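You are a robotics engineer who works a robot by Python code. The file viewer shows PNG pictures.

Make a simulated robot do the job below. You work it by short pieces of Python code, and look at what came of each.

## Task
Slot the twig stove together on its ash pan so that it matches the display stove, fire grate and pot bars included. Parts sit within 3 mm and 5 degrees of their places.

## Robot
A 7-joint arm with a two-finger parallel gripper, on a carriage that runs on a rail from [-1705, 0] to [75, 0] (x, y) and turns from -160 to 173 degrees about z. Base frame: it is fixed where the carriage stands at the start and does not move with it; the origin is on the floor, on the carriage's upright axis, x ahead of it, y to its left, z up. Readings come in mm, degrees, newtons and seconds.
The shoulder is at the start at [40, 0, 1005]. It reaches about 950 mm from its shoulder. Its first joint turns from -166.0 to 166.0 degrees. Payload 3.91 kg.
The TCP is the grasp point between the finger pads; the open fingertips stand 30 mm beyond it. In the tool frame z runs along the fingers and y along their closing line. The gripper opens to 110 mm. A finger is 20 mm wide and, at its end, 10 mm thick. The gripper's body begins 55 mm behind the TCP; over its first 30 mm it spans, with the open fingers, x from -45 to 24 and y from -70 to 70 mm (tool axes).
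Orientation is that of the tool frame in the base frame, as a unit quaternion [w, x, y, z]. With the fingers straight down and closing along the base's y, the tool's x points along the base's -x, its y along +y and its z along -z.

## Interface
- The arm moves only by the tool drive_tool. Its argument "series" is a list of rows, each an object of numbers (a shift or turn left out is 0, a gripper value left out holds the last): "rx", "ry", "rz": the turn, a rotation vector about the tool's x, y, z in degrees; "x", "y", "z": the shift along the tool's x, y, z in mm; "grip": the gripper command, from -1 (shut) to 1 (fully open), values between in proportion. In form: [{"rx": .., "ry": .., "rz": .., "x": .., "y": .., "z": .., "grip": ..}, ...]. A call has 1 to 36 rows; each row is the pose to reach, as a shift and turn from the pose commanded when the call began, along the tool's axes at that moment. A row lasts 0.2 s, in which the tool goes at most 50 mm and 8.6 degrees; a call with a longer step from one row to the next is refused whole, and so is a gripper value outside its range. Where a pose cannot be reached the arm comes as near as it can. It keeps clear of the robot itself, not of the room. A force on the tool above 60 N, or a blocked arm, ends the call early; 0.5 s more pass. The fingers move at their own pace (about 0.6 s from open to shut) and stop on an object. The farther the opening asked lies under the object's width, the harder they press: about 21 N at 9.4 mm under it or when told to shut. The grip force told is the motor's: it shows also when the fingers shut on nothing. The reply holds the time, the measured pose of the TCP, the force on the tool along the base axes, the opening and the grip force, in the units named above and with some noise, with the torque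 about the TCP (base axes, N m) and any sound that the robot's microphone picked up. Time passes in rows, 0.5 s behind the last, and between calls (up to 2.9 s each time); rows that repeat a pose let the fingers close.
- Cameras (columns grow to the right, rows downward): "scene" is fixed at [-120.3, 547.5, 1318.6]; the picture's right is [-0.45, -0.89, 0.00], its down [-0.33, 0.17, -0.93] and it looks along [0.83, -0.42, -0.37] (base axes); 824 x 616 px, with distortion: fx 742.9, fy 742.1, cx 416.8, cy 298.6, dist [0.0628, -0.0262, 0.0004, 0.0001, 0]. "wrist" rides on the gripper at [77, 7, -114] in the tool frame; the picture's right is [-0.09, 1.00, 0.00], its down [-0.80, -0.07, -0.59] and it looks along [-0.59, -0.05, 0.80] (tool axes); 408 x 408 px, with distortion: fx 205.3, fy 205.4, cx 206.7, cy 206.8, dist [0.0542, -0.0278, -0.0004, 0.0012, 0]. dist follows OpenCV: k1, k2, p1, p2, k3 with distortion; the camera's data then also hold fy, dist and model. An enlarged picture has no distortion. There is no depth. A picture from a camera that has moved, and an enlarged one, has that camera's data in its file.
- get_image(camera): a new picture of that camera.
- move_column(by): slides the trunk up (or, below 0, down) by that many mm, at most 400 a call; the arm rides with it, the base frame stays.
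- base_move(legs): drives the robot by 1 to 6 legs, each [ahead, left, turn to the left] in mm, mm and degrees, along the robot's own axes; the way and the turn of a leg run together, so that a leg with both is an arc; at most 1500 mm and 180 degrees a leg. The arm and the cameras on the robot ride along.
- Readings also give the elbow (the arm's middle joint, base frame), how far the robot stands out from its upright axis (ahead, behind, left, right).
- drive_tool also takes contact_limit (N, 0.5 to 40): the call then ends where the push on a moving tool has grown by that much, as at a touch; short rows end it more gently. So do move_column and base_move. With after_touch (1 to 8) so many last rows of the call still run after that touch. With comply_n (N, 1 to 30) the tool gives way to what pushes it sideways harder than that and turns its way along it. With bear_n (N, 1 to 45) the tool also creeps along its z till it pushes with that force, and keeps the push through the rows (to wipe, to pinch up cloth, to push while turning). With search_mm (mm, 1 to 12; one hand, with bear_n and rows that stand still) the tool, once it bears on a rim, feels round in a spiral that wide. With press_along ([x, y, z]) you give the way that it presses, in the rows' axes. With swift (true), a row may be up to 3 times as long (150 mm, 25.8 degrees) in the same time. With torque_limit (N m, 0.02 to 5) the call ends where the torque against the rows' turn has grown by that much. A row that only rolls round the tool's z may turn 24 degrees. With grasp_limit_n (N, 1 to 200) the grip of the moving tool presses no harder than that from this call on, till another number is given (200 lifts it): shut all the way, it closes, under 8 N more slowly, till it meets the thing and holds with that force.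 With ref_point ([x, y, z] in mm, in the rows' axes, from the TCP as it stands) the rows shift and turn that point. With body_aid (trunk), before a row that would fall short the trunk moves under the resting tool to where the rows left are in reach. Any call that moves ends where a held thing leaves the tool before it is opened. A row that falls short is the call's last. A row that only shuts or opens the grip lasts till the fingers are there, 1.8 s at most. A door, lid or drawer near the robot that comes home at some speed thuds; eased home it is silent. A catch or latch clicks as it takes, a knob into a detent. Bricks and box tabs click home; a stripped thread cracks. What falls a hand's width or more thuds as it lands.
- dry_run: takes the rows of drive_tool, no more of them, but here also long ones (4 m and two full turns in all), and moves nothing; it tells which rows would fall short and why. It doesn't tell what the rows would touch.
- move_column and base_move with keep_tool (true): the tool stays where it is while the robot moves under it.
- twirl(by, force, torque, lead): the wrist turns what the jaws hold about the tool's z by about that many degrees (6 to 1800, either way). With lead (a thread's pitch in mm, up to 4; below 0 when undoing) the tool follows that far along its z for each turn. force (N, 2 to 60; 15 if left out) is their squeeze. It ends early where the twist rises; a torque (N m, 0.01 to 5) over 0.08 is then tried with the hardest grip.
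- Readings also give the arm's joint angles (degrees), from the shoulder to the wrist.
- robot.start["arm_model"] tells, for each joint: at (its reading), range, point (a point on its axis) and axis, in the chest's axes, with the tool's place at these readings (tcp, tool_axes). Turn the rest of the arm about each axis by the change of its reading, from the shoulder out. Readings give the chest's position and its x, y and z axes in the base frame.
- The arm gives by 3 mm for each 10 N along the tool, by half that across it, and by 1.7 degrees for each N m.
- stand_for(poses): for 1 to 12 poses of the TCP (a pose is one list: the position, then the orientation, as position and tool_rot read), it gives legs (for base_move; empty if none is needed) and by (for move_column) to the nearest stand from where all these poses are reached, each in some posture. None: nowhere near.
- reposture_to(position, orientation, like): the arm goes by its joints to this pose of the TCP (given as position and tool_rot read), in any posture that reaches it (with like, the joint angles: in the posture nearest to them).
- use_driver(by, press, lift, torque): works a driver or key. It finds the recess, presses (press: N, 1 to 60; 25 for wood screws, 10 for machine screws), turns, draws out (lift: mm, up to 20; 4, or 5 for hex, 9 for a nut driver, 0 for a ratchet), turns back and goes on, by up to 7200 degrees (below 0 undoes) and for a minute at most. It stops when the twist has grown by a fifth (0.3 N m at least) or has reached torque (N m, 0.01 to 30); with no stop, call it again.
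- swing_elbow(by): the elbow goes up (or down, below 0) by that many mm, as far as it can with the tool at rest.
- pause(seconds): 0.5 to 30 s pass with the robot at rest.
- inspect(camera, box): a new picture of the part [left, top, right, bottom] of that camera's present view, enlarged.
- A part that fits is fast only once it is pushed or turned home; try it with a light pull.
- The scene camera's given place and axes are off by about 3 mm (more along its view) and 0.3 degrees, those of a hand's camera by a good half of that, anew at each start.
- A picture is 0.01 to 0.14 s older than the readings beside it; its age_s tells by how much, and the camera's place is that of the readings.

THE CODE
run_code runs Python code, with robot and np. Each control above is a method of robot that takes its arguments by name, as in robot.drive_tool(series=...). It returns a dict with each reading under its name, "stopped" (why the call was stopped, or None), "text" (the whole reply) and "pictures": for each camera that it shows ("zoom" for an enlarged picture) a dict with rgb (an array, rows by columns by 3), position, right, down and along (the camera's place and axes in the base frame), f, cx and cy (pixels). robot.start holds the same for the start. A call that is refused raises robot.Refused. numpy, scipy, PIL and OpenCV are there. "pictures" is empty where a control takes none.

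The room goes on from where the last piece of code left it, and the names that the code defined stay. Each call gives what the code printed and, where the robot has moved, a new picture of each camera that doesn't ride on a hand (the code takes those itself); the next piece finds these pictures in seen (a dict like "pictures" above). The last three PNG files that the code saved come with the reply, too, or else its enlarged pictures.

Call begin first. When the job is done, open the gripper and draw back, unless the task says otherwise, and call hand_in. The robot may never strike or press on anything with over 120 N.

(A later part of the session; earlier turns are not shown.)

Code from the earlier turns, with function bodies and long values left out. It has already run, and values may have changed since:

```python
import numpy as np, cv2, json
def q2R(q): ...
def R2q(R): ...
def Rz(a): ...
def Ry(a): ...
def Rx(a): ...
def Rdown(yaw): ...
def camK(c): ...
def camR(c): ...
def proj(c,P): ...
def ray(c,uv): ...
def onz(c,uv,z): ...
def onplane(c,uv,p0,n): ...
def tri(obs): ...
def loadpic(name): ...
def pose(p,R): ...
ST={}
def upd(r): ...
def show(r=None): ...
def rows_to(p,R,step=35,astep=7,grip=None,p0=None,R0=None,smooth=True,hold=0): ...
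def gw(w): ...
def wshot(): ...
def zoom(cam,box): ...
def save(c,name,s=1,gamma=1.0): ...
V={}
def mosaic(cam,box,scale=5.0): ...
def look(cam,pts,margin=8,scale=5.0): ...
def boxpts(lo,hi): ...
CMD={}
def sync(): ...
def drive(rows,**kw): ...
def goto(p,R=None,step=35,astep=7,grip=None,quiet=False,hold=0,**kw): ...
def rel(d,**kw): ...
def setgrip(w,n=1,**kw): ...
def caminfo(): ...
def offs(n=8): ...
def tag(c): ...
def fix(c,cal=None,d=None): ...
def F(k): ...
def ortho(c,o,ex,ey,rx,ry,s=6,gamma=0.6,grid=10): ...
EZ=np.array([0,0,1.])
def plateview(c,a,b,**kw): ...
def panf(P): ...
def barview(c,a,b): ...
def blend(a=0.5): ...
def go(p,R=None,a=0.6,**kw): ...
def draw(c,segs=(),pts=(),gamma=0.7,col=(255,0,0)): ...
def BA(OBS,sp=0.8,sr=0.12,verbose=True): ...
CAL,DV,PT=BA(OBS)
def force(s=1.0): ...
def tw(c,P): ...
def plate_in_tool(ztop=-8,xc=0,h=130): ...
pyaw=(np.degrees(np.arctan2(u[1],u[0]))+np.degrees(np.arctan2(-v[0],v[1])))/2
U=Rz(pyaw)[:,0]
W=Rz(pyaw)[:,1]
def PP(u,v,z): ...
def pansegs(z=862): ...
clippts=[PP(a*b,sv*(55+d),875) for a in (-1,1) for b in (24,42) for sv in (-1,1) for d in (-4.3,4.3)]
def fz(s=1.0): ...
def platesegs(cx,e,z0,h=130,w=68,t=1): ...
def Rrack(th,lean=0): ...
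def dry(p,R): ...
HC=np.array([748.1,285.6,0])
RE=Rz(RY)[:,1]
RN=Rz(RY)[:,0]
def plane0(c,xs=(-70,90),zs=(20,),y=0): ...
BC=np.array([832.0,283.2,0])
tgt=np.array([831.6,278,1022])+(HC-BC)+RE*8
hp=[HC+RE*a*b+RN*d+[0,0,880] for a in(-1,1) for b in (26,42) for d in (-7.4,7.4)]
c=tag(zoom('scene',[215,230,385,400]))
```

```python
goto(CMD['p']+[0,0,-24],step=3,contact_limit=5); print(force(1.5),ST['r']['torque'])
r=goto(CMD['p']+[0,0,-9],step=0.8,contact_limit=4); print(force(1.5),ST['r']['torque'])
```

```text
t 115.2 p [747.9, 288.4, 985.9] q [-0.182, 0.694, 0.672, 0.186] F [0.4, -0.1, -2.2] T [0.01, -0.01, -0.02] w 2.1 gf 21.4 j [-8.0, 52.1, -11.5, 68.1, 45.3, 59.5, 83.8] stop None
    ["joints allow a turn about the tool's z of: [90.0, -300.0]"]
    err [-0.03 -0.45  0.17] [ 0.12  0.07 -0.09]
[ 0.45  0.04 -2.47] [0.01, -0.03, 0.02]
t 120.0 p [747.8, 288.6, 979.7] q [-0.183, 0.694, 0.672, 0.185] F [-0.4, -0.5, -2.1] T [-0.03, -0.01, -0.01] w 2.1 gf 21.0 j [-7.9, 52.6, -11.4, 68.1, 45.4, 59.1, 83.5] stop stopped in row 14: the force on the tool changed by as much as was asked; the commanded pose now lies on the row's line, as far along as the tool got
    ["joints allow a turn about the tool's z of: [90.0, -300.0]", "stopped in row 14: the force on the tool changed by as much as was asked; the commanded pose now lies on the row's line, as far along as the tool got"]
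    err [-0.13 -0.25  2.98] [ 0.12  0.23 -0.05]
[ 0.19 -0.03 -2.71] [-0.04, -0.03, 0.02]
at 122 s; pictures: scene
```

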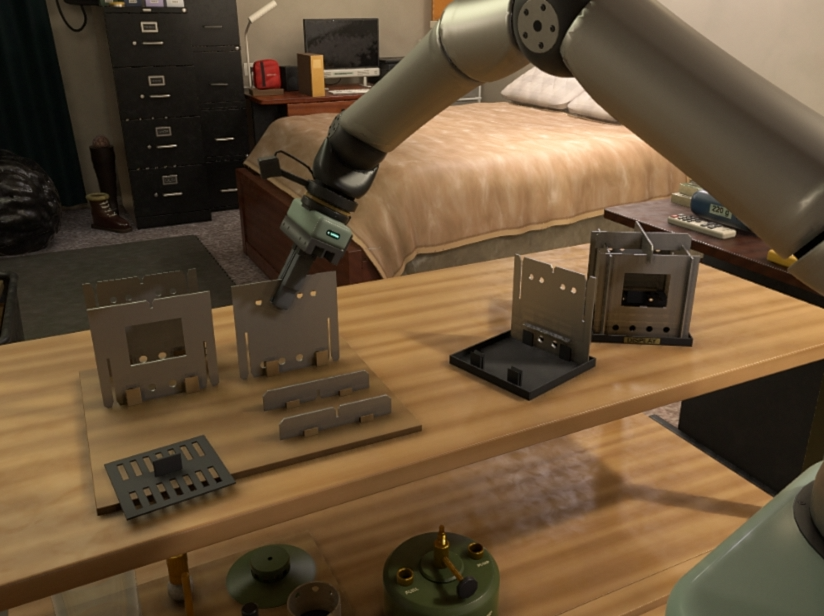

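```python
goto(CMD['p']+[0,0,-0.6],step=0.6); setgrip(6); setgrip(24)
goto(CMD['p']+[0,-20,70],step=15,quiet=True); blend(0.3)
def s2x(y): return 835.4+0.0297*(y-385)
go([s2x(320),320,1050],Rrack(60),a=0.25,step=20,astep=5,grip=gw(24))
go([s2x(345),345,1012],Rrack(60),a=0.25,step=10,contact_limit=6)
c=tag(mosaic('wrist',[130,20,290,235],4)); V['k4']=c
S2H=np.array([s2x(452.6),452.6,0])
save(draw(fix(c),segs=platesegs(S2H,RE,858),pts=[PT['s2R']]),'a.png')
save(zoom('scene',[120,150,400,400]),'b.png')
```

```text
t 122.6 p [747.2, 290.1, 978.7] q [-0.182, 0.694, 0.672, 0.186] F [1.8, 0.1, -0.2] T [-0.04, -0.03, 0.04] w 2.1 gf 21.2 j [-7.9, 52.6, -11.3, 68.3, 45.4, 59.0, 83.3] stop None
    ["joints allow a turn about the tool's z of: [90.0, -300.0]"]
    err [-0.6  1.5 -0.4] [-0.   -0.16 -0.04]
t 123.2 p [748.2, 288.4, 977.9] q [-0.182, 0.694, 0.672, 0.186] F [0.03, -0.18, -0.39] T [0.01, 0.02, 0.02] w 6.1 gf 0.0 j [-7.8, 52.7, -11.3, 68.3, 45.5, 58.9, 83.3] stop None
    ["joints allow a turn about the tool's z of: [90.0, -300.0]"]
t 123.8 p [748.2, 288.5, 977.8] q [-0.182, 0.694, 0.672, 0.186] F [0.17, -0.13, -0.19] T [0.03, -0.02, 0.0] w 23.8 gf 0.1 j [-7.8, 52.7, -11.3, 68.3, 45.5, 58.9, 83.3] stop None
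    ["joints allow a turn about the tool's z of: [90.0, -300.0]"]
t 128.0 p [833.9, 321.2, 1048.5] q [-0.345, 0.621, 0.605, 0.359] F [0.6, 1.2, 0.8] T [0.03, -0.01, -0.02] w 23.8 gf 0.2 j [4.0, 67.9, 1.8, 37.3, 61.0, 71.3, 82.5] stop None
    ["joints allow a turn about the tool's z of: [90.0, -260.0]"]
    err [ 0.43  1.2  -1.5 ] [-0.27 -0.33  0.01]
t 130.4 p [833.6, 345.2, 1012.9] q [-0.35, 0.622, 0.602, 0.359] F [0.3, 0.1, -0.1] T [0.02, 0.02, 0.05] w 23.8 gf 0.1 j [2.2, 72.3, 2.5, 34.4, 61.2, 69.1, 82.4] stop None
    ["joints allow a turn about the tool's z of: [90.0, -260.0]"]
    err [-0.61  0.2   0.9 ] [ 0.17  0.18 -0.07]
at 130 s; pictures: scene, a.png, b.png
```

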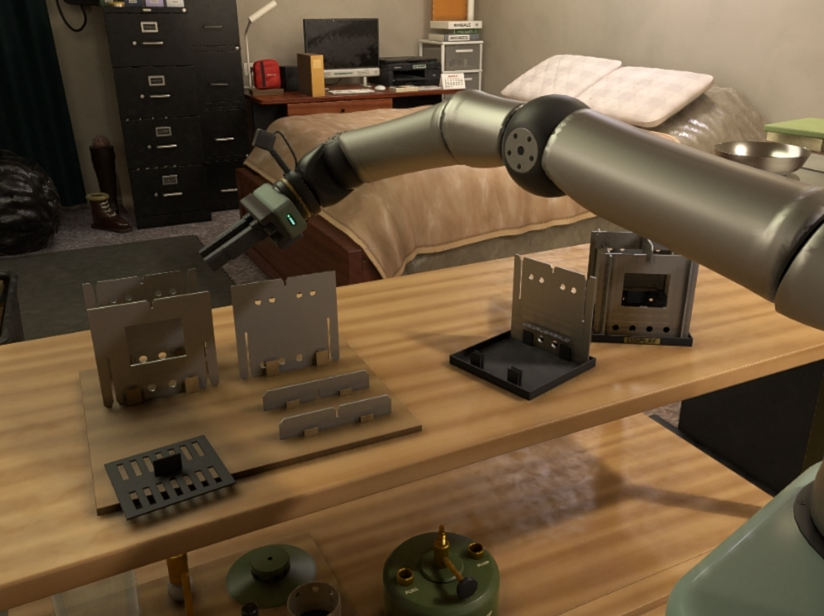

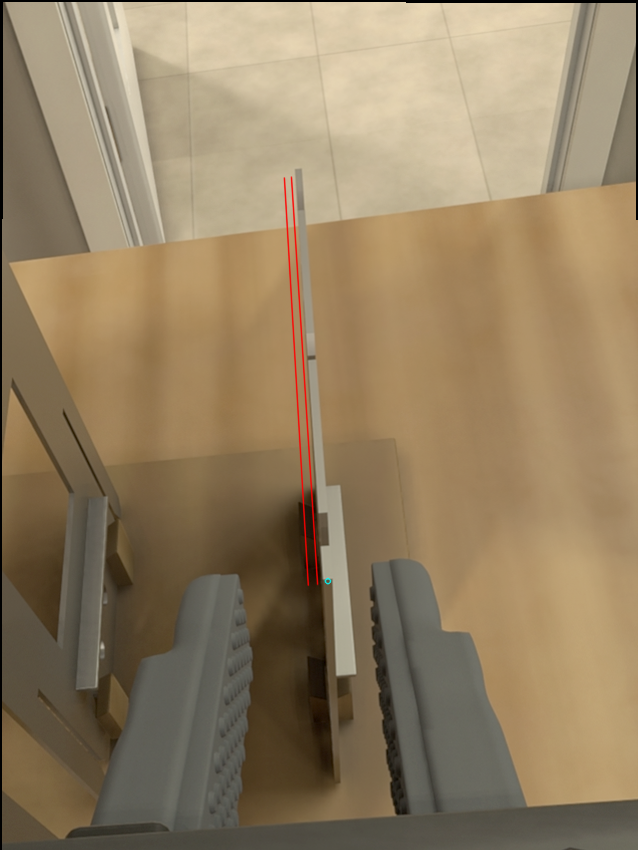

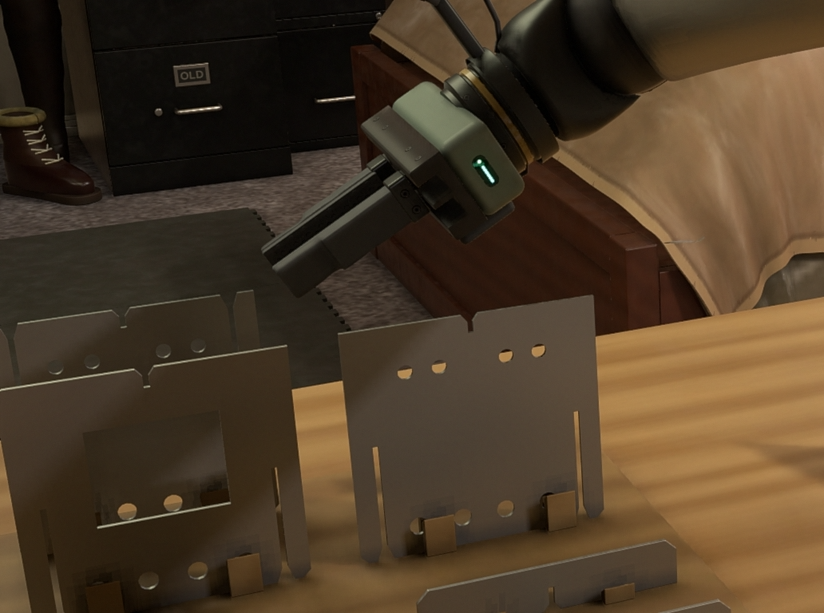

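```python
c=fix(V['k4']); print('foot',onz(c,[[337,782]],862),'top',onz(c,[[322,581],[332,580],[295,170],[302,169]],988))
go([s2x(383)+0.3,383,979],Rrack(60),a=0.25,step=6,contact_limit=5,hold=3)
print(force(1.5))
save(zoom('scene',[120,150,400,400]),'b.png')
c=tag(mosaic('wrist',[130,20,290,235],4)); V['k5']=c
save(draw(fix(c),segs=platesegs(S2H,RE,858),pts=[PT['s2R']]),'a.png')
```

```text
foot [[834.7  386.17 862.  ]] top [[837.5  385.28 988.  ]
 [839.65 385.25 988.  ]
 [841.74 523.04 988.  ]
 [843.73 523.07 988.  ]]
t 133.6 p [836.1, 383.1, 979.5] q [-0.35, 0.621, 0.603, 0.359] F [-0.26, 0.1, -0.29] T [0.02, 0.0, 0.03] w 23.8 gf 0.1 j [-0.9, 80.3, 2.4, 23.3, 60.4, 68.2, 86.5] stop None
    ["joints allow a turn about the tool's z of: [80.0, -260.0]"]
    err [0.46 0.1  0.5 ] [0.16 0.1  0.07]
[ 0.18  0.03 -0.26]
at 135 s; pictures: scene, b.png, a.png
```

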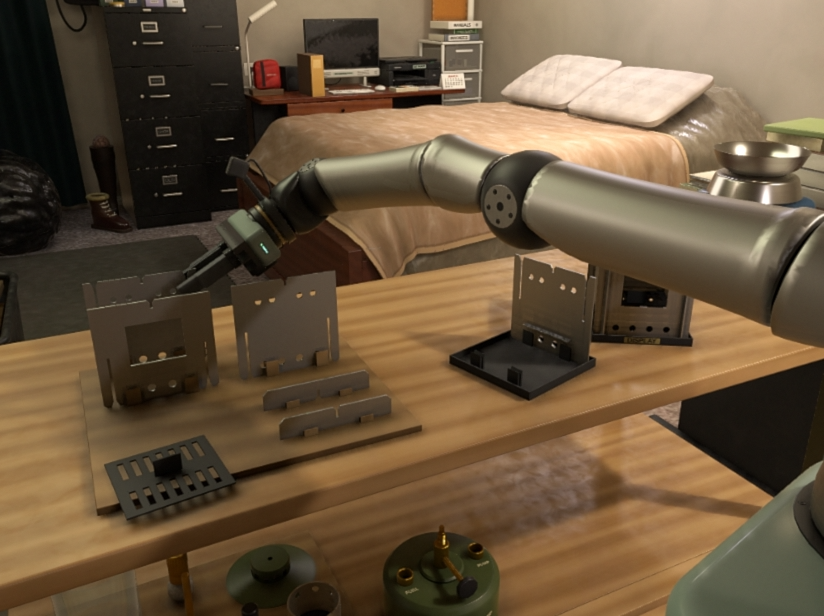

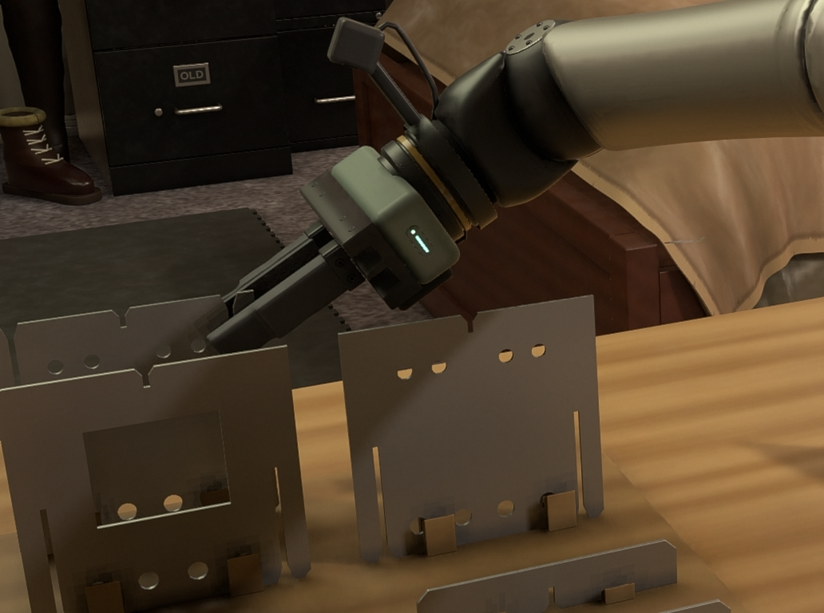

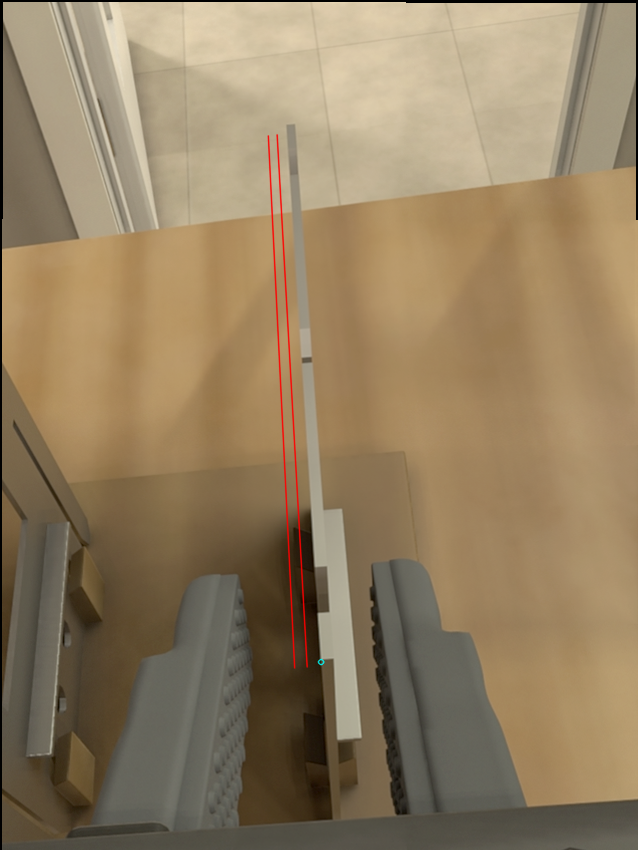

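```python
setgrip(12); setgrip(0); print(force(2),ST['r']['torque'])
goto(CMD['p']-RE*15,step=3,contact_limit=8); print(force(1.5),ST['r']['torque'])
if not ST['r']['stopped']:
    goto(CMD['p']-RE*30,step=3,contact_limit=8); print(force(1.5),ST['r']['torque'])
save(zoom('scene',[120,150,400,400]),'b.png')
```

```text
t 135.7 p [836.1, 383.1, 979.5] q [-0.349, 0.622, 0.602, 0.358] F [-0.09, -0.05, 0.29] T [0.01, 0.01, 0.0] w 11.9 gf 0.1 j [-0.9, 80.3, 2.4, 23.3, 60.4, 68.2, 86.5] stop None
    ["joints allow a turn about the tool's z of: [80.0, -260.0]"]
t 136.3 p [836.0, 383.1, 979.5] q [-0.349, 0.622, 0.602, 0.359] F [0.02, -0.32, 0.47] T [-0.01, -0.01, -0.01] w 1.8 gf 21.2 j [-0.9, 80.3, 2.4, 23.3, 60.4, 68.3, 86.5] stop None
    ["joints allow a turn about the tool's z of: [80.0, -260.0]"]
[0.18 0.07 0.2 ] [-0.03, 0.0, -0.01]
t 140.4 p [835.8, 368.7, 978.5] q [-0.349, 0.622, 0.603, 0.358] F [-0.2, 0.7, 0.5] T [-0.05, 0.03, 0.08] w 1.8 gf 21.6 j [0.4, 78.3, 2.8, 27.4, 60.6, 68.2, 84.1] stop None
    ["joints allow a turn about the tool's z of: [90.0, -260.0]"]
    err [ 0.49  0.67 -0.62] [-0.06  0.11 -0.02]
[-0.21  0.89  0.05] [-0.03, 0.04, 0.06]
t 144.9 p [834.9, 338.1, 978.7] q [-0.349, 0.622, 0.602, 0.358] F [0.2, 1.6, 0.3] T [-0.04, 0.0, 0.0] w 1.8 gf 20.7 j [3.1, 74.7, 3.5, 34.8, 60.9, 68.0, 79.7] stop None
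    ["joints allow a turn about the tool's z of: [90.0, -260.0]"]
    err [ 0.48  0.06 -0.42] [-0.02  0.15 -0.09]
[-0.15  0.82  0.4 ] [-0.05, 0.02, 0.02]
at 146 s; pictures: scene, b.png
```

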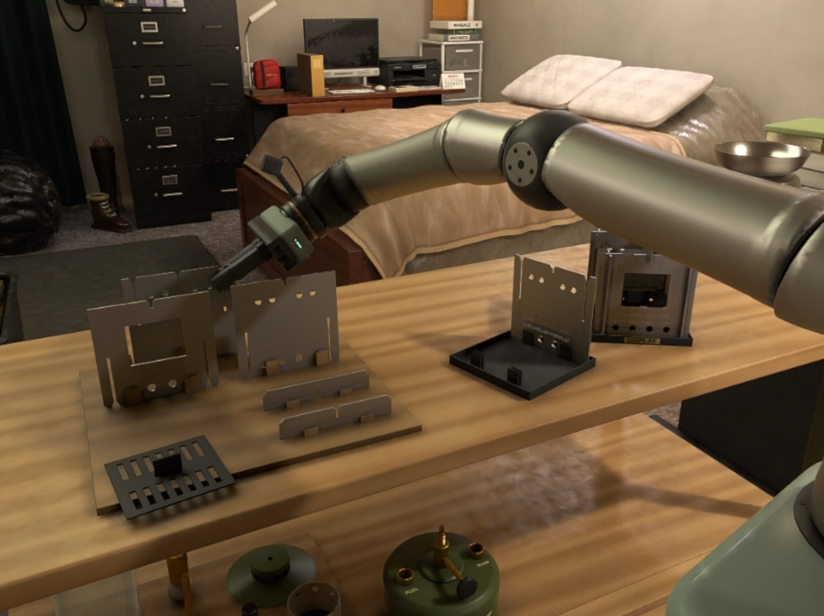

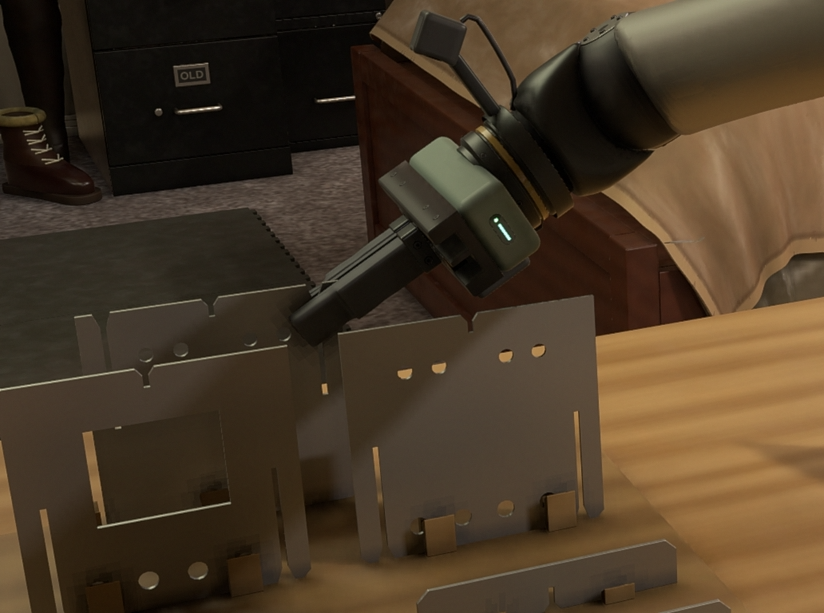

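```python
setgrip(6); setgrip(20)
goto(CMD['p']+RE*45+[0,0,0.5],step=5,contact_limit=4,hold=2); print(force(1))
setgrip(10); setgrip(0); print(force(2),ST['r']['torque'])
G=dict(p=CMD['p'].copy(),R=CMD['R'].copy()); print(G['p'],ST['p'])
c=tag(mosaic('wrist',[160,20,260,235],4)); V['k6']=c
goto(CMD['p']+[0,0,8],step=2,contact_limit=10); print(force(3),ST['r']['torque'])
c2=tag(mosaic('wrist',[160,20,260,235],4)); V['k7']=c2
h=min(c['rgb'].shape[0],c2['rgb'].shape[0]); save(np.hstack([c['rgb'][:h],c2['rgb'][:h]]),'a.png',1,0.7)
```

```text
t 147.0 p [834.9, 338.0, 978.7] q [-0.348, 0.623, 0.603, 0.358] F [0.21, 0.04, -0.02] T [0.0, 0.02, -0.03] w 5.6 gf 0.0 j [3.1, 74.7, 3.5, 34.9, 60.9, 68.0, 79.7] stop None
    ["joints allow a turn about the tool's z of: [90.0, -260.0]"]
t 147.6 p [834.9, 338.1, 978.7] q [-0.348, 0.623, 0.603, 0.358] F [0.02, 0.49, 0.43] T [-0.03, 0.0, 0.02] w 19.8 gf 0.0 j [3.1, 74.7, 3.5, 34.9, 60.9, 68.0, 79.7] stop None
    ["joints allow a turn about the tool's z of: [90.0, -260.0]"]
t 150.8 p [835.5, 382.2, 978.4] q [-0.348, 0.623, 0.603, 0.358] F [0.19, -0.13, -0.49] T [-0.01, 0.01, 0.01] w 19.8 gf 0.1 j [-0.8, 80.5, 2.9, 22.8, 59.7, 68.3, 87.0] stop None
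    ["joints allow a turn about the tool's z of: [80.0, -260.0]"]
    err [-0.26 -0.82 -1.23] [-0.17  0.09 -0.13]
[-0.06  0.05  0.08]
t 152.4 p [835.6, 382.2, 978.4] q [-0.348, 0.623, 0.603, 0.358] F [0.03, 0.12, 0.14] T [0.0, -0.03, 0.0] w 9.6 gf 0.1 j [-0.8, 80.5, 2.9, 22.8, 59.7, 68.3, 87.0] stop None
    ["joints allow a turn about the tool's z of: [80.0, -260.0]"]
t 153.0 p [835.5, 382.2, 978.5] q [-0.348, 0.622, 0.603, 0.357] F [0.12, 0.23, 0.32] T [0.04, 0.0, 0.03] w 2.0 gf 20.5 j [-0.8, 80.5, 2.9, 22.8, 59.7, 68.4, 87.0] stop None
    ["joints allow a turn about the tool's z of: [80.0, -260.0]"]
[-0.14  0.13  0.09] [0.0, -0.04, 0.01]
[835.76 383.02 979.62] [835.5 382.2 978.5]
t 156.8 p [836.6, 383.7, 985.5] q [-0.348, 0.623, 0.603, 0.357] F [-0.2, 0.1, -2.3] T [-0.07, 0.01, 0.03] w 2.1 gf 20.8 j [-0.8, 79.9, 2.8, 22.8, 59.4, 68.6, 87.6] stop None
    ["joints allow a turn about the tool's z of: [80.0, -260.0]"]
    err [ 0.84  0.68 -2.12] [-0.24  0.16 -0.09]
[ 0.01  0.04 -2.55] [-0.08, 0.0, 0.02]
at 160 s; pictures: scene, a.png
```

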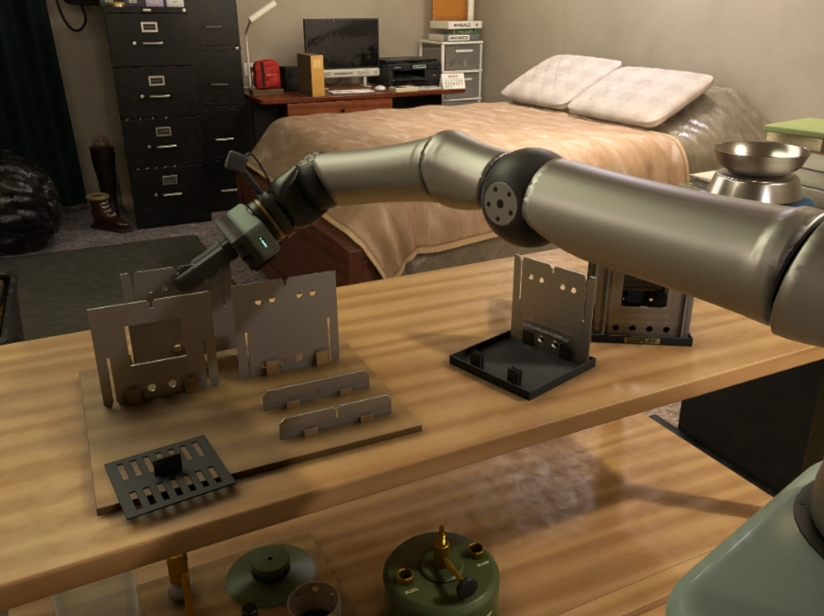

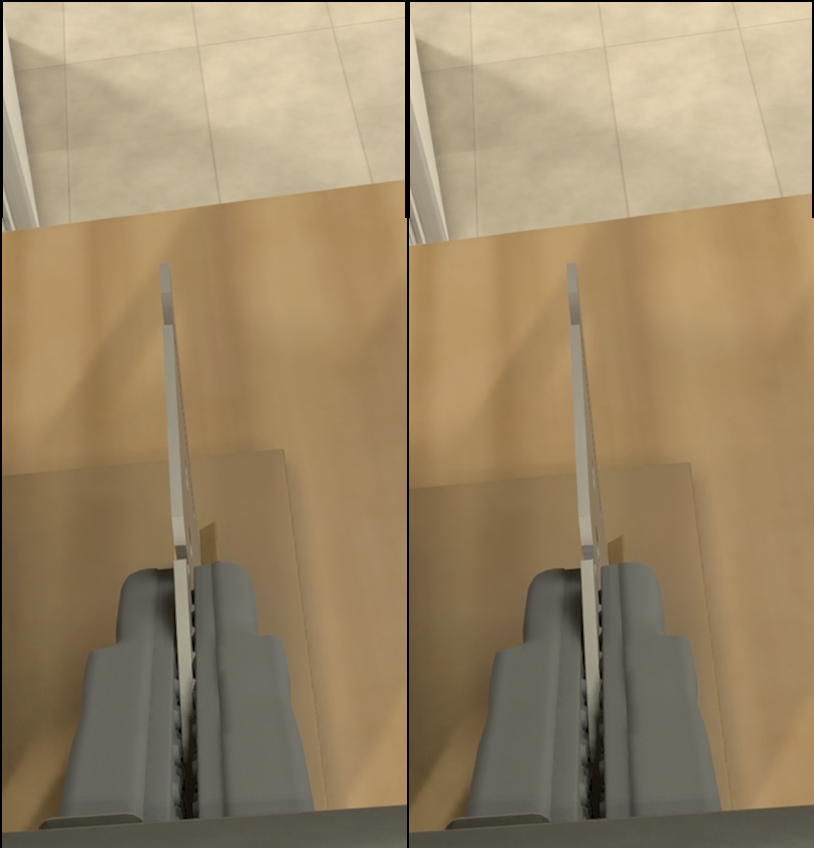

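```python
goto(CMD['p']+[0,0,26],step=5,contact_limit=8)
goto(CMD['p']-RE*85+[0,0,125],step=18); blend(0.25)
def sceneat(p,hw=90,hh=75):
    uv=proj(fix(dict(robot.start['pictures']['scene'],cam='scene')),[p])[0]
    l=min(max(uv[0]-hw,0),824-2*hw); t=min(max(uv[1]-hh,0),616-2*hh)
    return tag(zoom('scene',[l,t,l+2*hw,t+2*hh]))
go([760,250,1140],Rrack(60),a=0.25,step=20)
c=sceneat(ST['p']+[0,25,-55]); V['s2h']=c
# plate model: centre of top edge relative to TCP, in level rack axes
def outline(top,e,kind='side'):
    pts=[(-68,0),(68,0),(68,-126),(64,-130),(-64,-130),(-68,-126)]
    P=[np.array(top)+a*e+b*EZ for a,b in pts]
    return [(P[i],P[(i+1)%6]) for i in range(6)]
save(draw(fix(c),segs=outline(CMD['p']+RE*25.5+[0,0,9]-RN,RE)),'a.png')
c=tag(mosaic('wrist',[160,20,260,235],4)); V['k8']=c
print('wrist: far top corner in level frame',(onplane(fix(c),[[160,264]],c['tp']-c['tR'][:,1],c['tR'][:,1])-c['tp']))
save(c,'b.png',1,0.7)
```

```text
t 162.0 p [835.3, 381.8, 1012.3] q [-0.348, 0.623, 0.603, 0.357] F [-0.1, -0.2, -2.8] T [-0.05, -0.02, 0.02] w 2.1 gf 21.0 j [-0.8, 77.5, 2.7, 23.6, 59.0, 69.4, 89.2] stop None
    ["joints allow a turn about the tool's z of: [80.0, -260.0]"]
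    err [-0.46 -1.22 -1.33] [-0.24  0.16 -0.09]
t 164.9 p [833.0, 297.4, 1138.7] q [-0.348, 0.623, 0.603, 0.357] F [-1.0, -0.5, -2.2] T [-0.06, 0.01, 0.01] w 2.1 gf 20.7 j [6.0, 63.7, 3.0, 31.7, 57.5, 77.6, 91.2] stop None
    ["joints allow a turn about the tool's z of: [80.0, -270.0]"]
    err [-0.23 -0.66  0.08] [-0.24  0.16 -0.09]
t 166.9 p [760.2, 251.1, 1139.0] q [-0.348, 0.623, 0.603, 0.357] F [0.2, 0.2, -3.2] T [-0.05, 0.0, -0.01] w 2.1 gf 21.0 j [9.4, 44.8, 2.0, 67.9, 62.5, 72.1, 73.9] stop None
    ["joints allow a turn about the tool's z of: [100.0, -300.0]"]
    err [ 0.2  1.1 -1. ] [-0.2   0.18 -0.07]
wrist: far top corner in level frame [[ 2.06 98.46  5.34]]
at 167 s; pictures: scene, a.png, b.png
```

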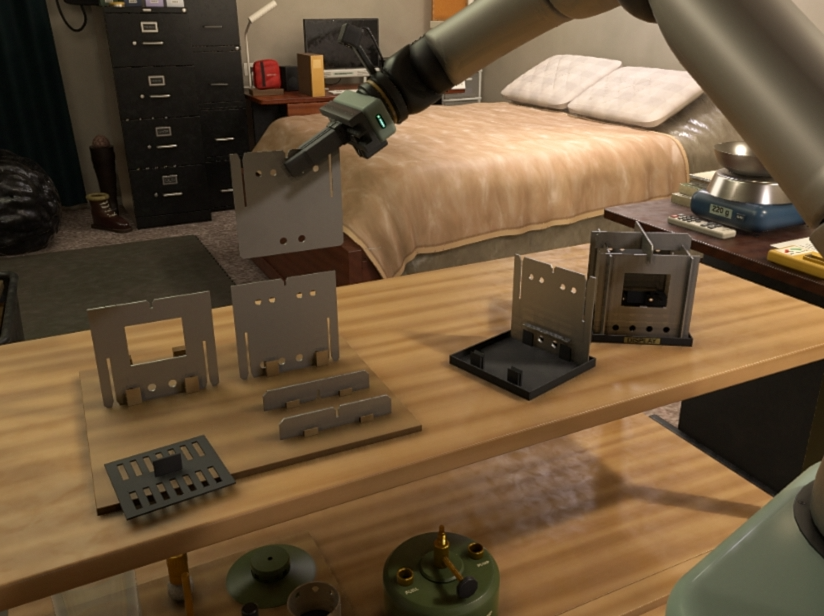

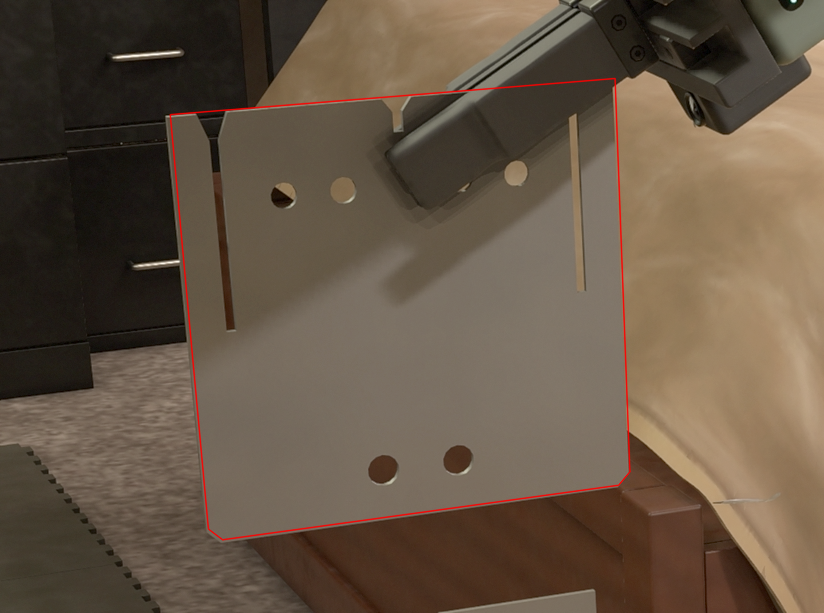

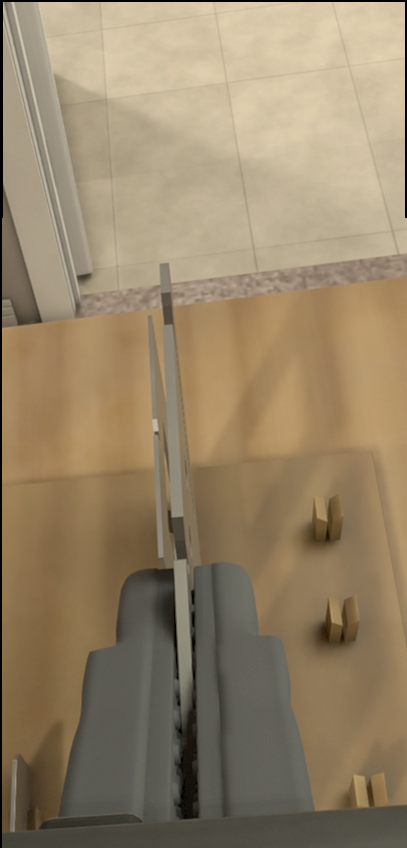

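```python
r=upd(robot.base_move(legs=[[0,0,-14],[-150,0,0]])); show(r); print(r['robot x, y, heading']); sync()
R2=Rz(pyaw-90)@Rx(60)@Rdown(-90)
print(dry(PP(-26.8,55,1120),R2)); print(dry(PP(-26.8,55,973),R2))
```

```text
t 169.3 p [653.9, 78.6, 1139.8] q [-0.303, 0.69, 0.523, 0.397] F [0.8, 0.6, -2.1] T [-0.07, 0.04, -0.03] w 2.1 gf 20.6 j [9.4, 44.8, 2.0, 67.8, 62.5, 72.1, 74.0] stop None
[-66.8, 1.2, -0.0]
every row is in reach
every row is in reach
at 169 s; pictures: scene
```

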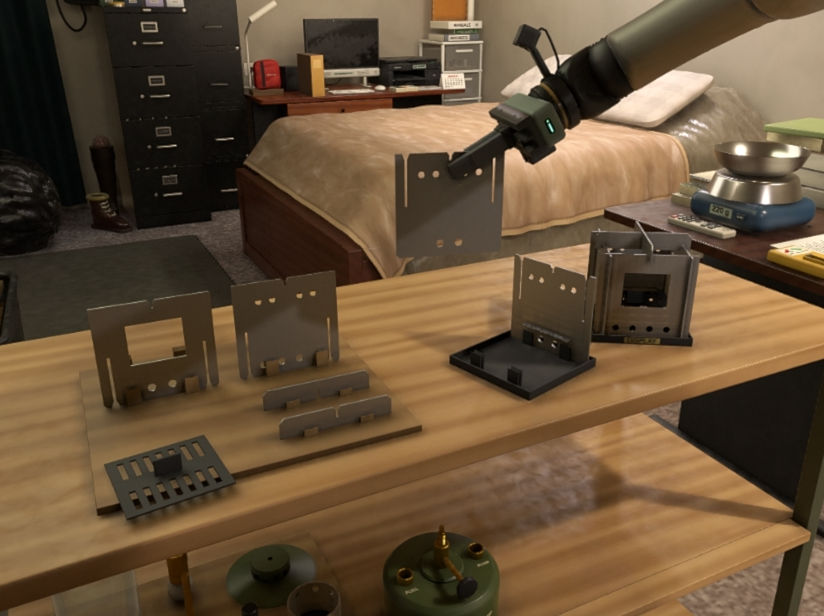

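```python
for a in (-35,-55,pyaw-90):
    go(PP(-10,65,1140) if a>-70 else PP(-26.8,55,1140),Rz(a)@Rx(60)@Rdown(-90),a=0.3,step=15,astep=3.5)
go(PP(-26.8,55,1070),R2,a=0.3,step=12)
```

```text
t 171.7 p [604.7, 59.0, 1139.1] q [-0.23, 0.769, 0.401, 0.442] F [-0.3, -0.5, -2.6] T [-0.08, 0.09, 0.04] w 2.1 gf 21.4 j [10.6, 29.7, 1.9, 94.6, 74.6, 52.5, 67.9] stop None
    ["joints allow a turn about the tool's z of: [100.0, -330.0]"]
    err [-1.92 -0.33 -0.9 ] [-0.22  0.1   0.06]
t 173.9 p [605.7, 60.0, 1140.4] q [-0.151, 0.827, 0.259, 0.475] F [-0.3, 0.4, -2.2] T [-0.03, 0.01, 0.0] w 2.1 gf 21.4 j [7.6, 23.6, 3.2, 104.8, 90.9, 32.7, 65.4] stop None
    ["joints allow a turn about the tool's z of: [100.0, -230.0]"]
    err [-0.92  0.67  0.4 ] [ 0.07  0.28 -0.1 ]
t 176.5 p [593.0, 44.9, 1139.9] q [-0.068, 0.858, 0.117, 0.495] F [0.4, 0.1, -3.1] T [-0.02, 0.08, 0.0] w 2.1 gf 20.6 j [-0.7, 18.5, -1.2, 113.0, 126.9, 17.5, 44.1] stop None
    ["joints allow a turn about the tool's z of: [170.0, -310.0]"]
    err [-0.14 -0.28 -0.1 ] [ 0.04  0.04 -0.07]
t 178.6 p [593.5, 44.9, 1069.4] q [-0.068, 0.858, 0.117, 0.496] F [-0.2, -0.2, -2.8] T [-0.03, 0.09, 0.03] w 2.1 gf 21.0 j [-6.7, 25.7, -8.5, 115.9, 141.7, 26.4, 30.2] stop None
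    ["joints allow a turn about the tool's z of: [170.0, -300.0]"]
    err [ 0.36 -0.28 -0.6 ] [ 0.05 -0.06 -0.08]
at 179 s; pictures: scene
```

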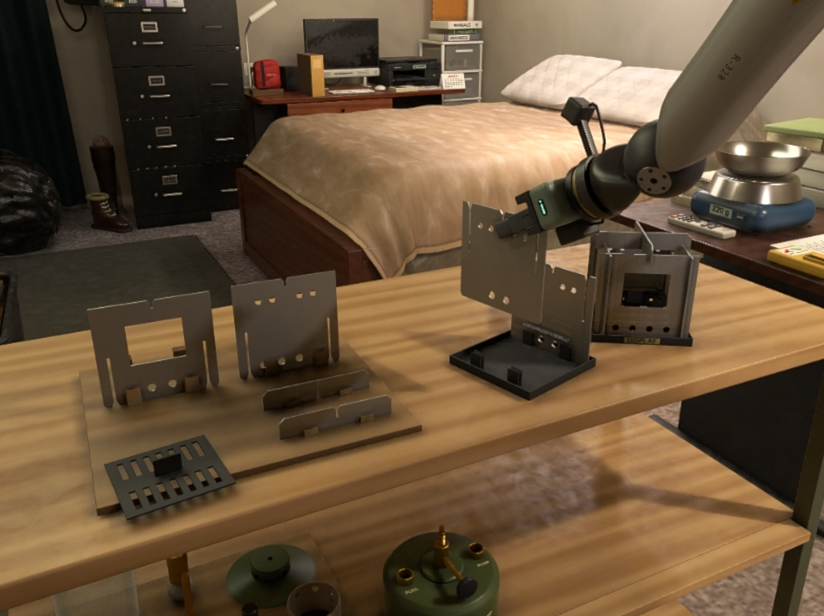

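```python
go(PP(-26.8,55,1025),R2,a=0.25,step=10)
go(PP(-26.8,55,1002),R2,a=0.25,step=6,contact_limit=4)
c=tag(mosaic('wrist',[130,60,330,235],4)); V['j1']=c
top=CMD['p']+U*26.3+[0,0,8.7]
save(draw(fix(c),segs=pansegs()+platesegs(PP(-0.5,-55,0),U,852)+platesegs(top,U,top[2]-130),gamma=0.6),'a.png')
c=tag(zoom('scene',[440,240,610,410])); V['sj1']=c
save(draw(fix(c),segs=outline(top+W,U)+pansegs(),pts=clippts,gamma=0.5),'b.png',1.4)
```

```text
t 180.5 p [593.3, 44.5, 1026.2] q [-0.068, 0.858, 0.117, 0.496] F [0.3, 0.0, -3.3] T [-0.04, 0.04, 0.0] w 2.1 gf 20.7 j [-8.7, 31.1, -10.9, 116.8, 147.4, 32.2, 25.3] stop None
    ["joints allow a turn about the tool's z of: [170.0, -300.0]"]
    err [ 0.16 -0.68  1.2 ] [ 0.05 -0.06 -0.08]
t 182.4 p [593.9, 44.7, 1002.5] q [-0.069, 0.858, 0.118, 0.495] F [-0.5, 0.6, -1.7] T [-0.04, 0.05, -0.02] w 2.1 gf 20.8 j [-9.3, 34.1, -11.6, 116.9, 149.6, 35.1, 23.5] stop None
    ["joints allow a turn about the tool's z of: [170.0, -290.0]"]
    err [ 0.76 -0.48  0.5 ] [0.08 0.05 0.09]
at 182 s; pictures: scene, a.png, b.png
```

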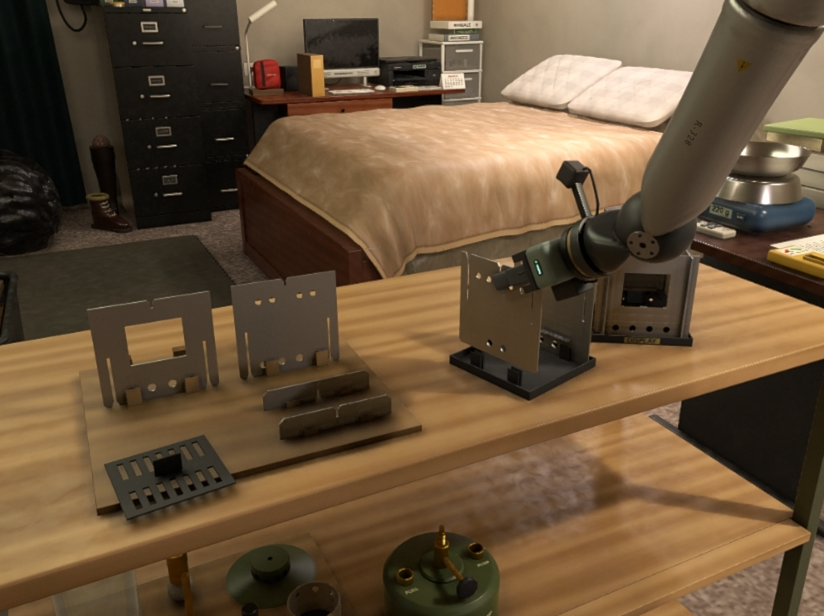

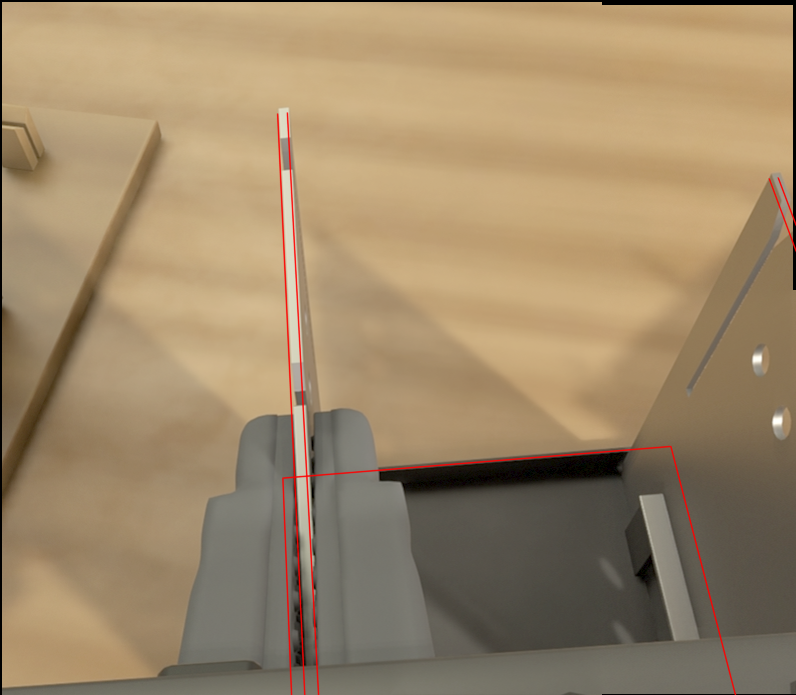

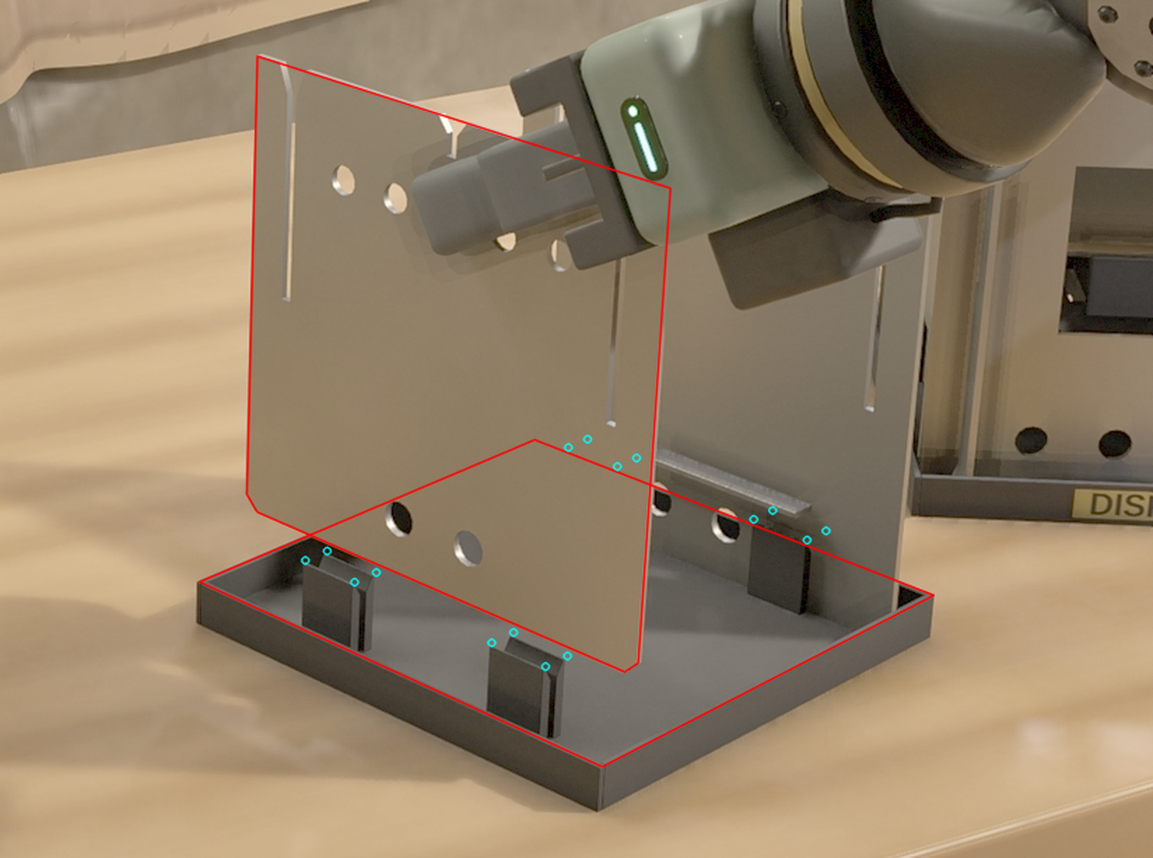

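```python
goto(CMD['p']+0.2*U+[0,0,-12],step=3,contact_limit=4); fz()
if not ST['r']['stopped']:
    r=goto(CMD['p']+[0,0,-13],step=2,contact_limit=4); fz()
    if not r['stopped']:
        r=goto(CMD['p']+[0,0,-7],step=0.7,contact_limit=4); fz()
c=tag(zoom('scene',[440,240,610,410]))
save(draw(fix(c),segs=outline(PP(0,56,982),U)+pansegs(),gamma=0.5),'b.png',1.4)
```

```text
t 184.2 p [593.8, 45.6, 991.4] q [-0.069, 0.858, 0.118, 0.495] F [0.1, -0.6, -3.2] T [-0.08, 0.06, 0.03] w 2.1 gf 21.1 j [-9.5, 35.7, -11.9, 116.8, 150.6, 36.4, 22.7] stop None
    ["joints allow a turn about the tool's z of: [170.0, -290.0]"]
    err [0.28 0.49 1.27] [0.06 0.04 0.06]
   uvz [-26.02  55.32 991.4 ] F(u,v,z) [ 0.05  0.19 -2.44] T [-0.04, 0.04, 0.01]
t 187.7 p [592.5, 45.0, 977.4] q [-0.065, 0.858, 0.116, 0.497] F [0.7, -0.2, -2.9] T [-0.08, 0.01, -0.01] w 2.1 gf 20.7 j [-10.0, 37.5, -12.3, 116.9, 152.1, 38.1, 21.5] stop None
    ["joints allow a turn about the tool's z of: [170.0, -290.0]"]
    err [-1.02 -0.11  0.27] [-0.19 -0.2  -0.38]
   uvz [-27.2   54.82 977.8 ] F(u,v,z) [-0.11 -0.6  -2.61] T [-0.03, 0.05, 0.02]
t 191.2 p [593.5, 45.4, 973.9] q [-0.067, 0.858, 0.117, 0.496] F [-0.4, -0.6, -0.2] T [-0.04, 0.11, -0.01] w 2.1 gf 21.0 j [-9.8, 37.9, -12.2, 116.7, 152.0, 38.3, 21.6] stop stopped in row 10: the force on the tool changed by as much as was asked; the commanded pose now lies on the row's line, as far along as the tool got
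    ["joints allow a turn about the tool's z of: [170.0, -290.0]", "stopped in row 10: the force on the tool changed by as much as was asked; the commanded pose now lies on the row's line, as far along as the tool got"]
    err [-0.02  0.29  3.77] [-0.07 -0.08 -0.16]
   uvz [-26.39  55.12 973.9 ] F(u,v,z) [ 0.87 -0.26  0.75] T [-0.04, 0.08, 0.0]
at 192 s; pictures: scene, b.png
```

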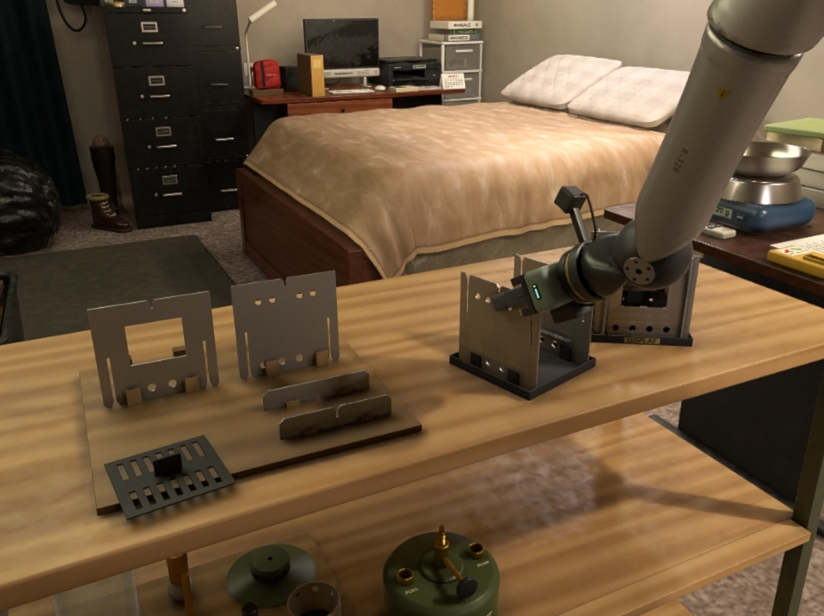

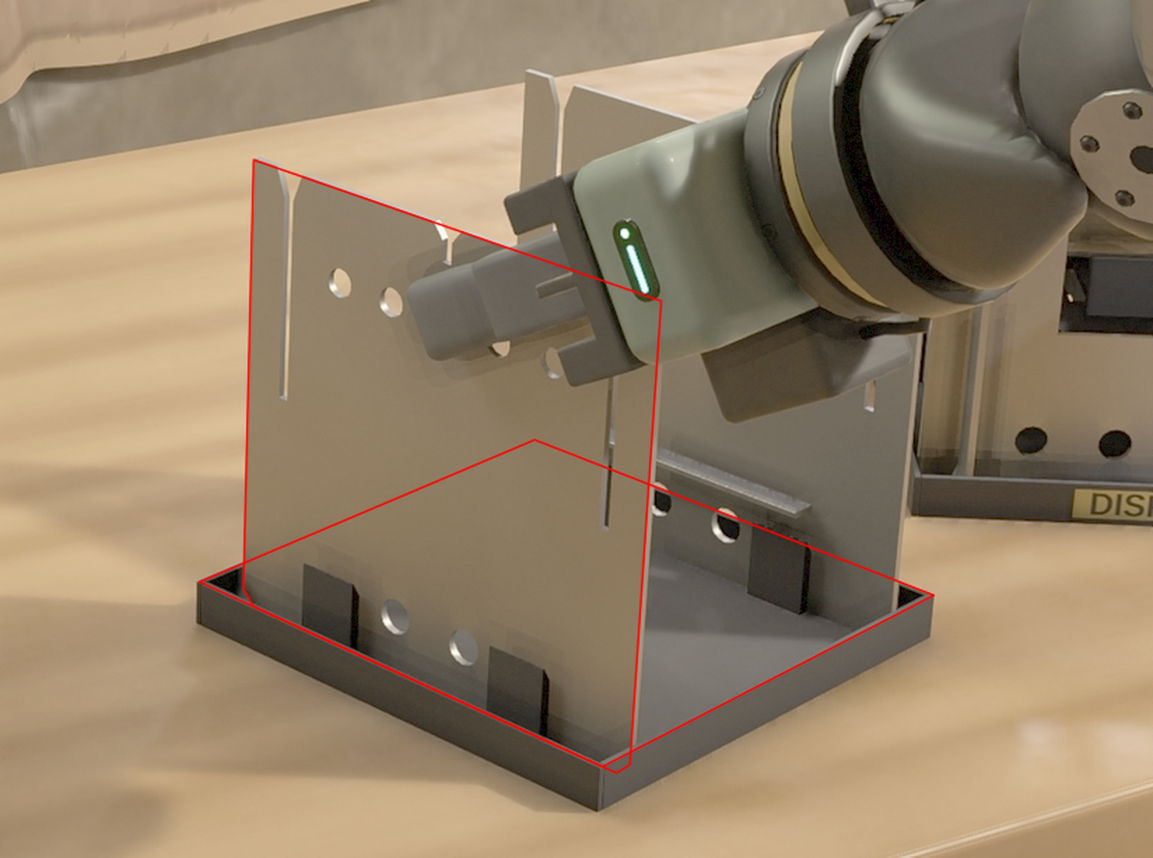

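```python
setgrip(6); setgrip(24)
goto(CMD['p']-U*15+[0,0,60],step=10,contact_limit=4)
goto(CMD['p']+[0,0,160],step=30,quiet=True)
r=upd(robot.reposture_to(position=[float(x) for x in PP(10,0,1170)],orientation=R2q(Rdown(pyaw)),like=[0,25,0,80,0,75,-15])); show(r); sync()
go(PP(45,0,1070),Rdown(pyaw),a=0.4)
c=tag(mosaic('wrist',[70,0,330,220],4)); V['j2']=c
save(draw(fix(c),segs=pansegs()+platesegs(PP(0,-55,0),U,852)+platesegs(PP(0,55,0),U,852),gamma=0.6),'a.png')
```

```text
t 193.4 p [593.4, 45.4, 973.8] q [-0.067, 0.858, 0.117, 0.496] F [0.22, -0.03, 0.12] T [0.0, -0.01, 0.02] w 6.1 gf 0.0 j [-9.8, 37.9, -12.2, 116.7, 152.0, 38.4, 21.6] stop None
    ["joints allow a turn about the tool's z of: [170.0, -290.0]"]
t 194.0 p [593.4, 45.4, 973.8] q [-0.067, 0.858, 0.117, 0.496] F [-0.14, 0.45, -0.23] T [0.0, 0.0, 0.05] w 24.0 gf 0.1 j [-9.8, 37.9, -12.2, 116.7, 152.0, 38.4, 21.6] stop None
    ["joints allow a turn about the tool's z of: [170.0, -290.0]"]
t 197.2 p [578.7, 41.6, 1033.6] q [-0.068, 0.858, 0.117, 0.496] F [-0.2, -0.3, 0.4] T [-0.05, 0.01, -0.02] w 24.0 gf 0.1 j [-8.6, 28.8, -11.3, 119.3, 146.7, 32.4, 25.4] stop None
    ["joints allow a turn about the tool's z of: [170.0, -300.0]"]
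    err [-0.35  0.24 -0.3 ] [0.1  0.01 0.06]
t 202.3 p [643.6, 1.8, 1169.6] q [0.001, -0.136, 0.991, -0.001] F [-0.7, 0.2, 0.0] T [0.02, 0.0, -0.02] w 24.0 gf 0.1 j [0.1, 50.0, 0.7, 37.2, -0.6, 92.8, -15.3] stop None
t 204.2 p [676.7, 12.1, 1070.7] q [0.002, -0.136, 0.991, -0.001] F [0.0, -0.5, 0.1] T [0.01, -0.01, -0.01] w 24.0 gf 0.0 j [-0.7, 58.5, 0.7, 36.5, -0.7, 84.9, -14.4] stop None
    ["joints allow a turn about the tool's z of: [200.0, -160.0]"]
    err [-0.4   0.55  0.7 ] [-0.08 -0.24 -0.  ]
at 204 s; pictures: scene, a.png
```

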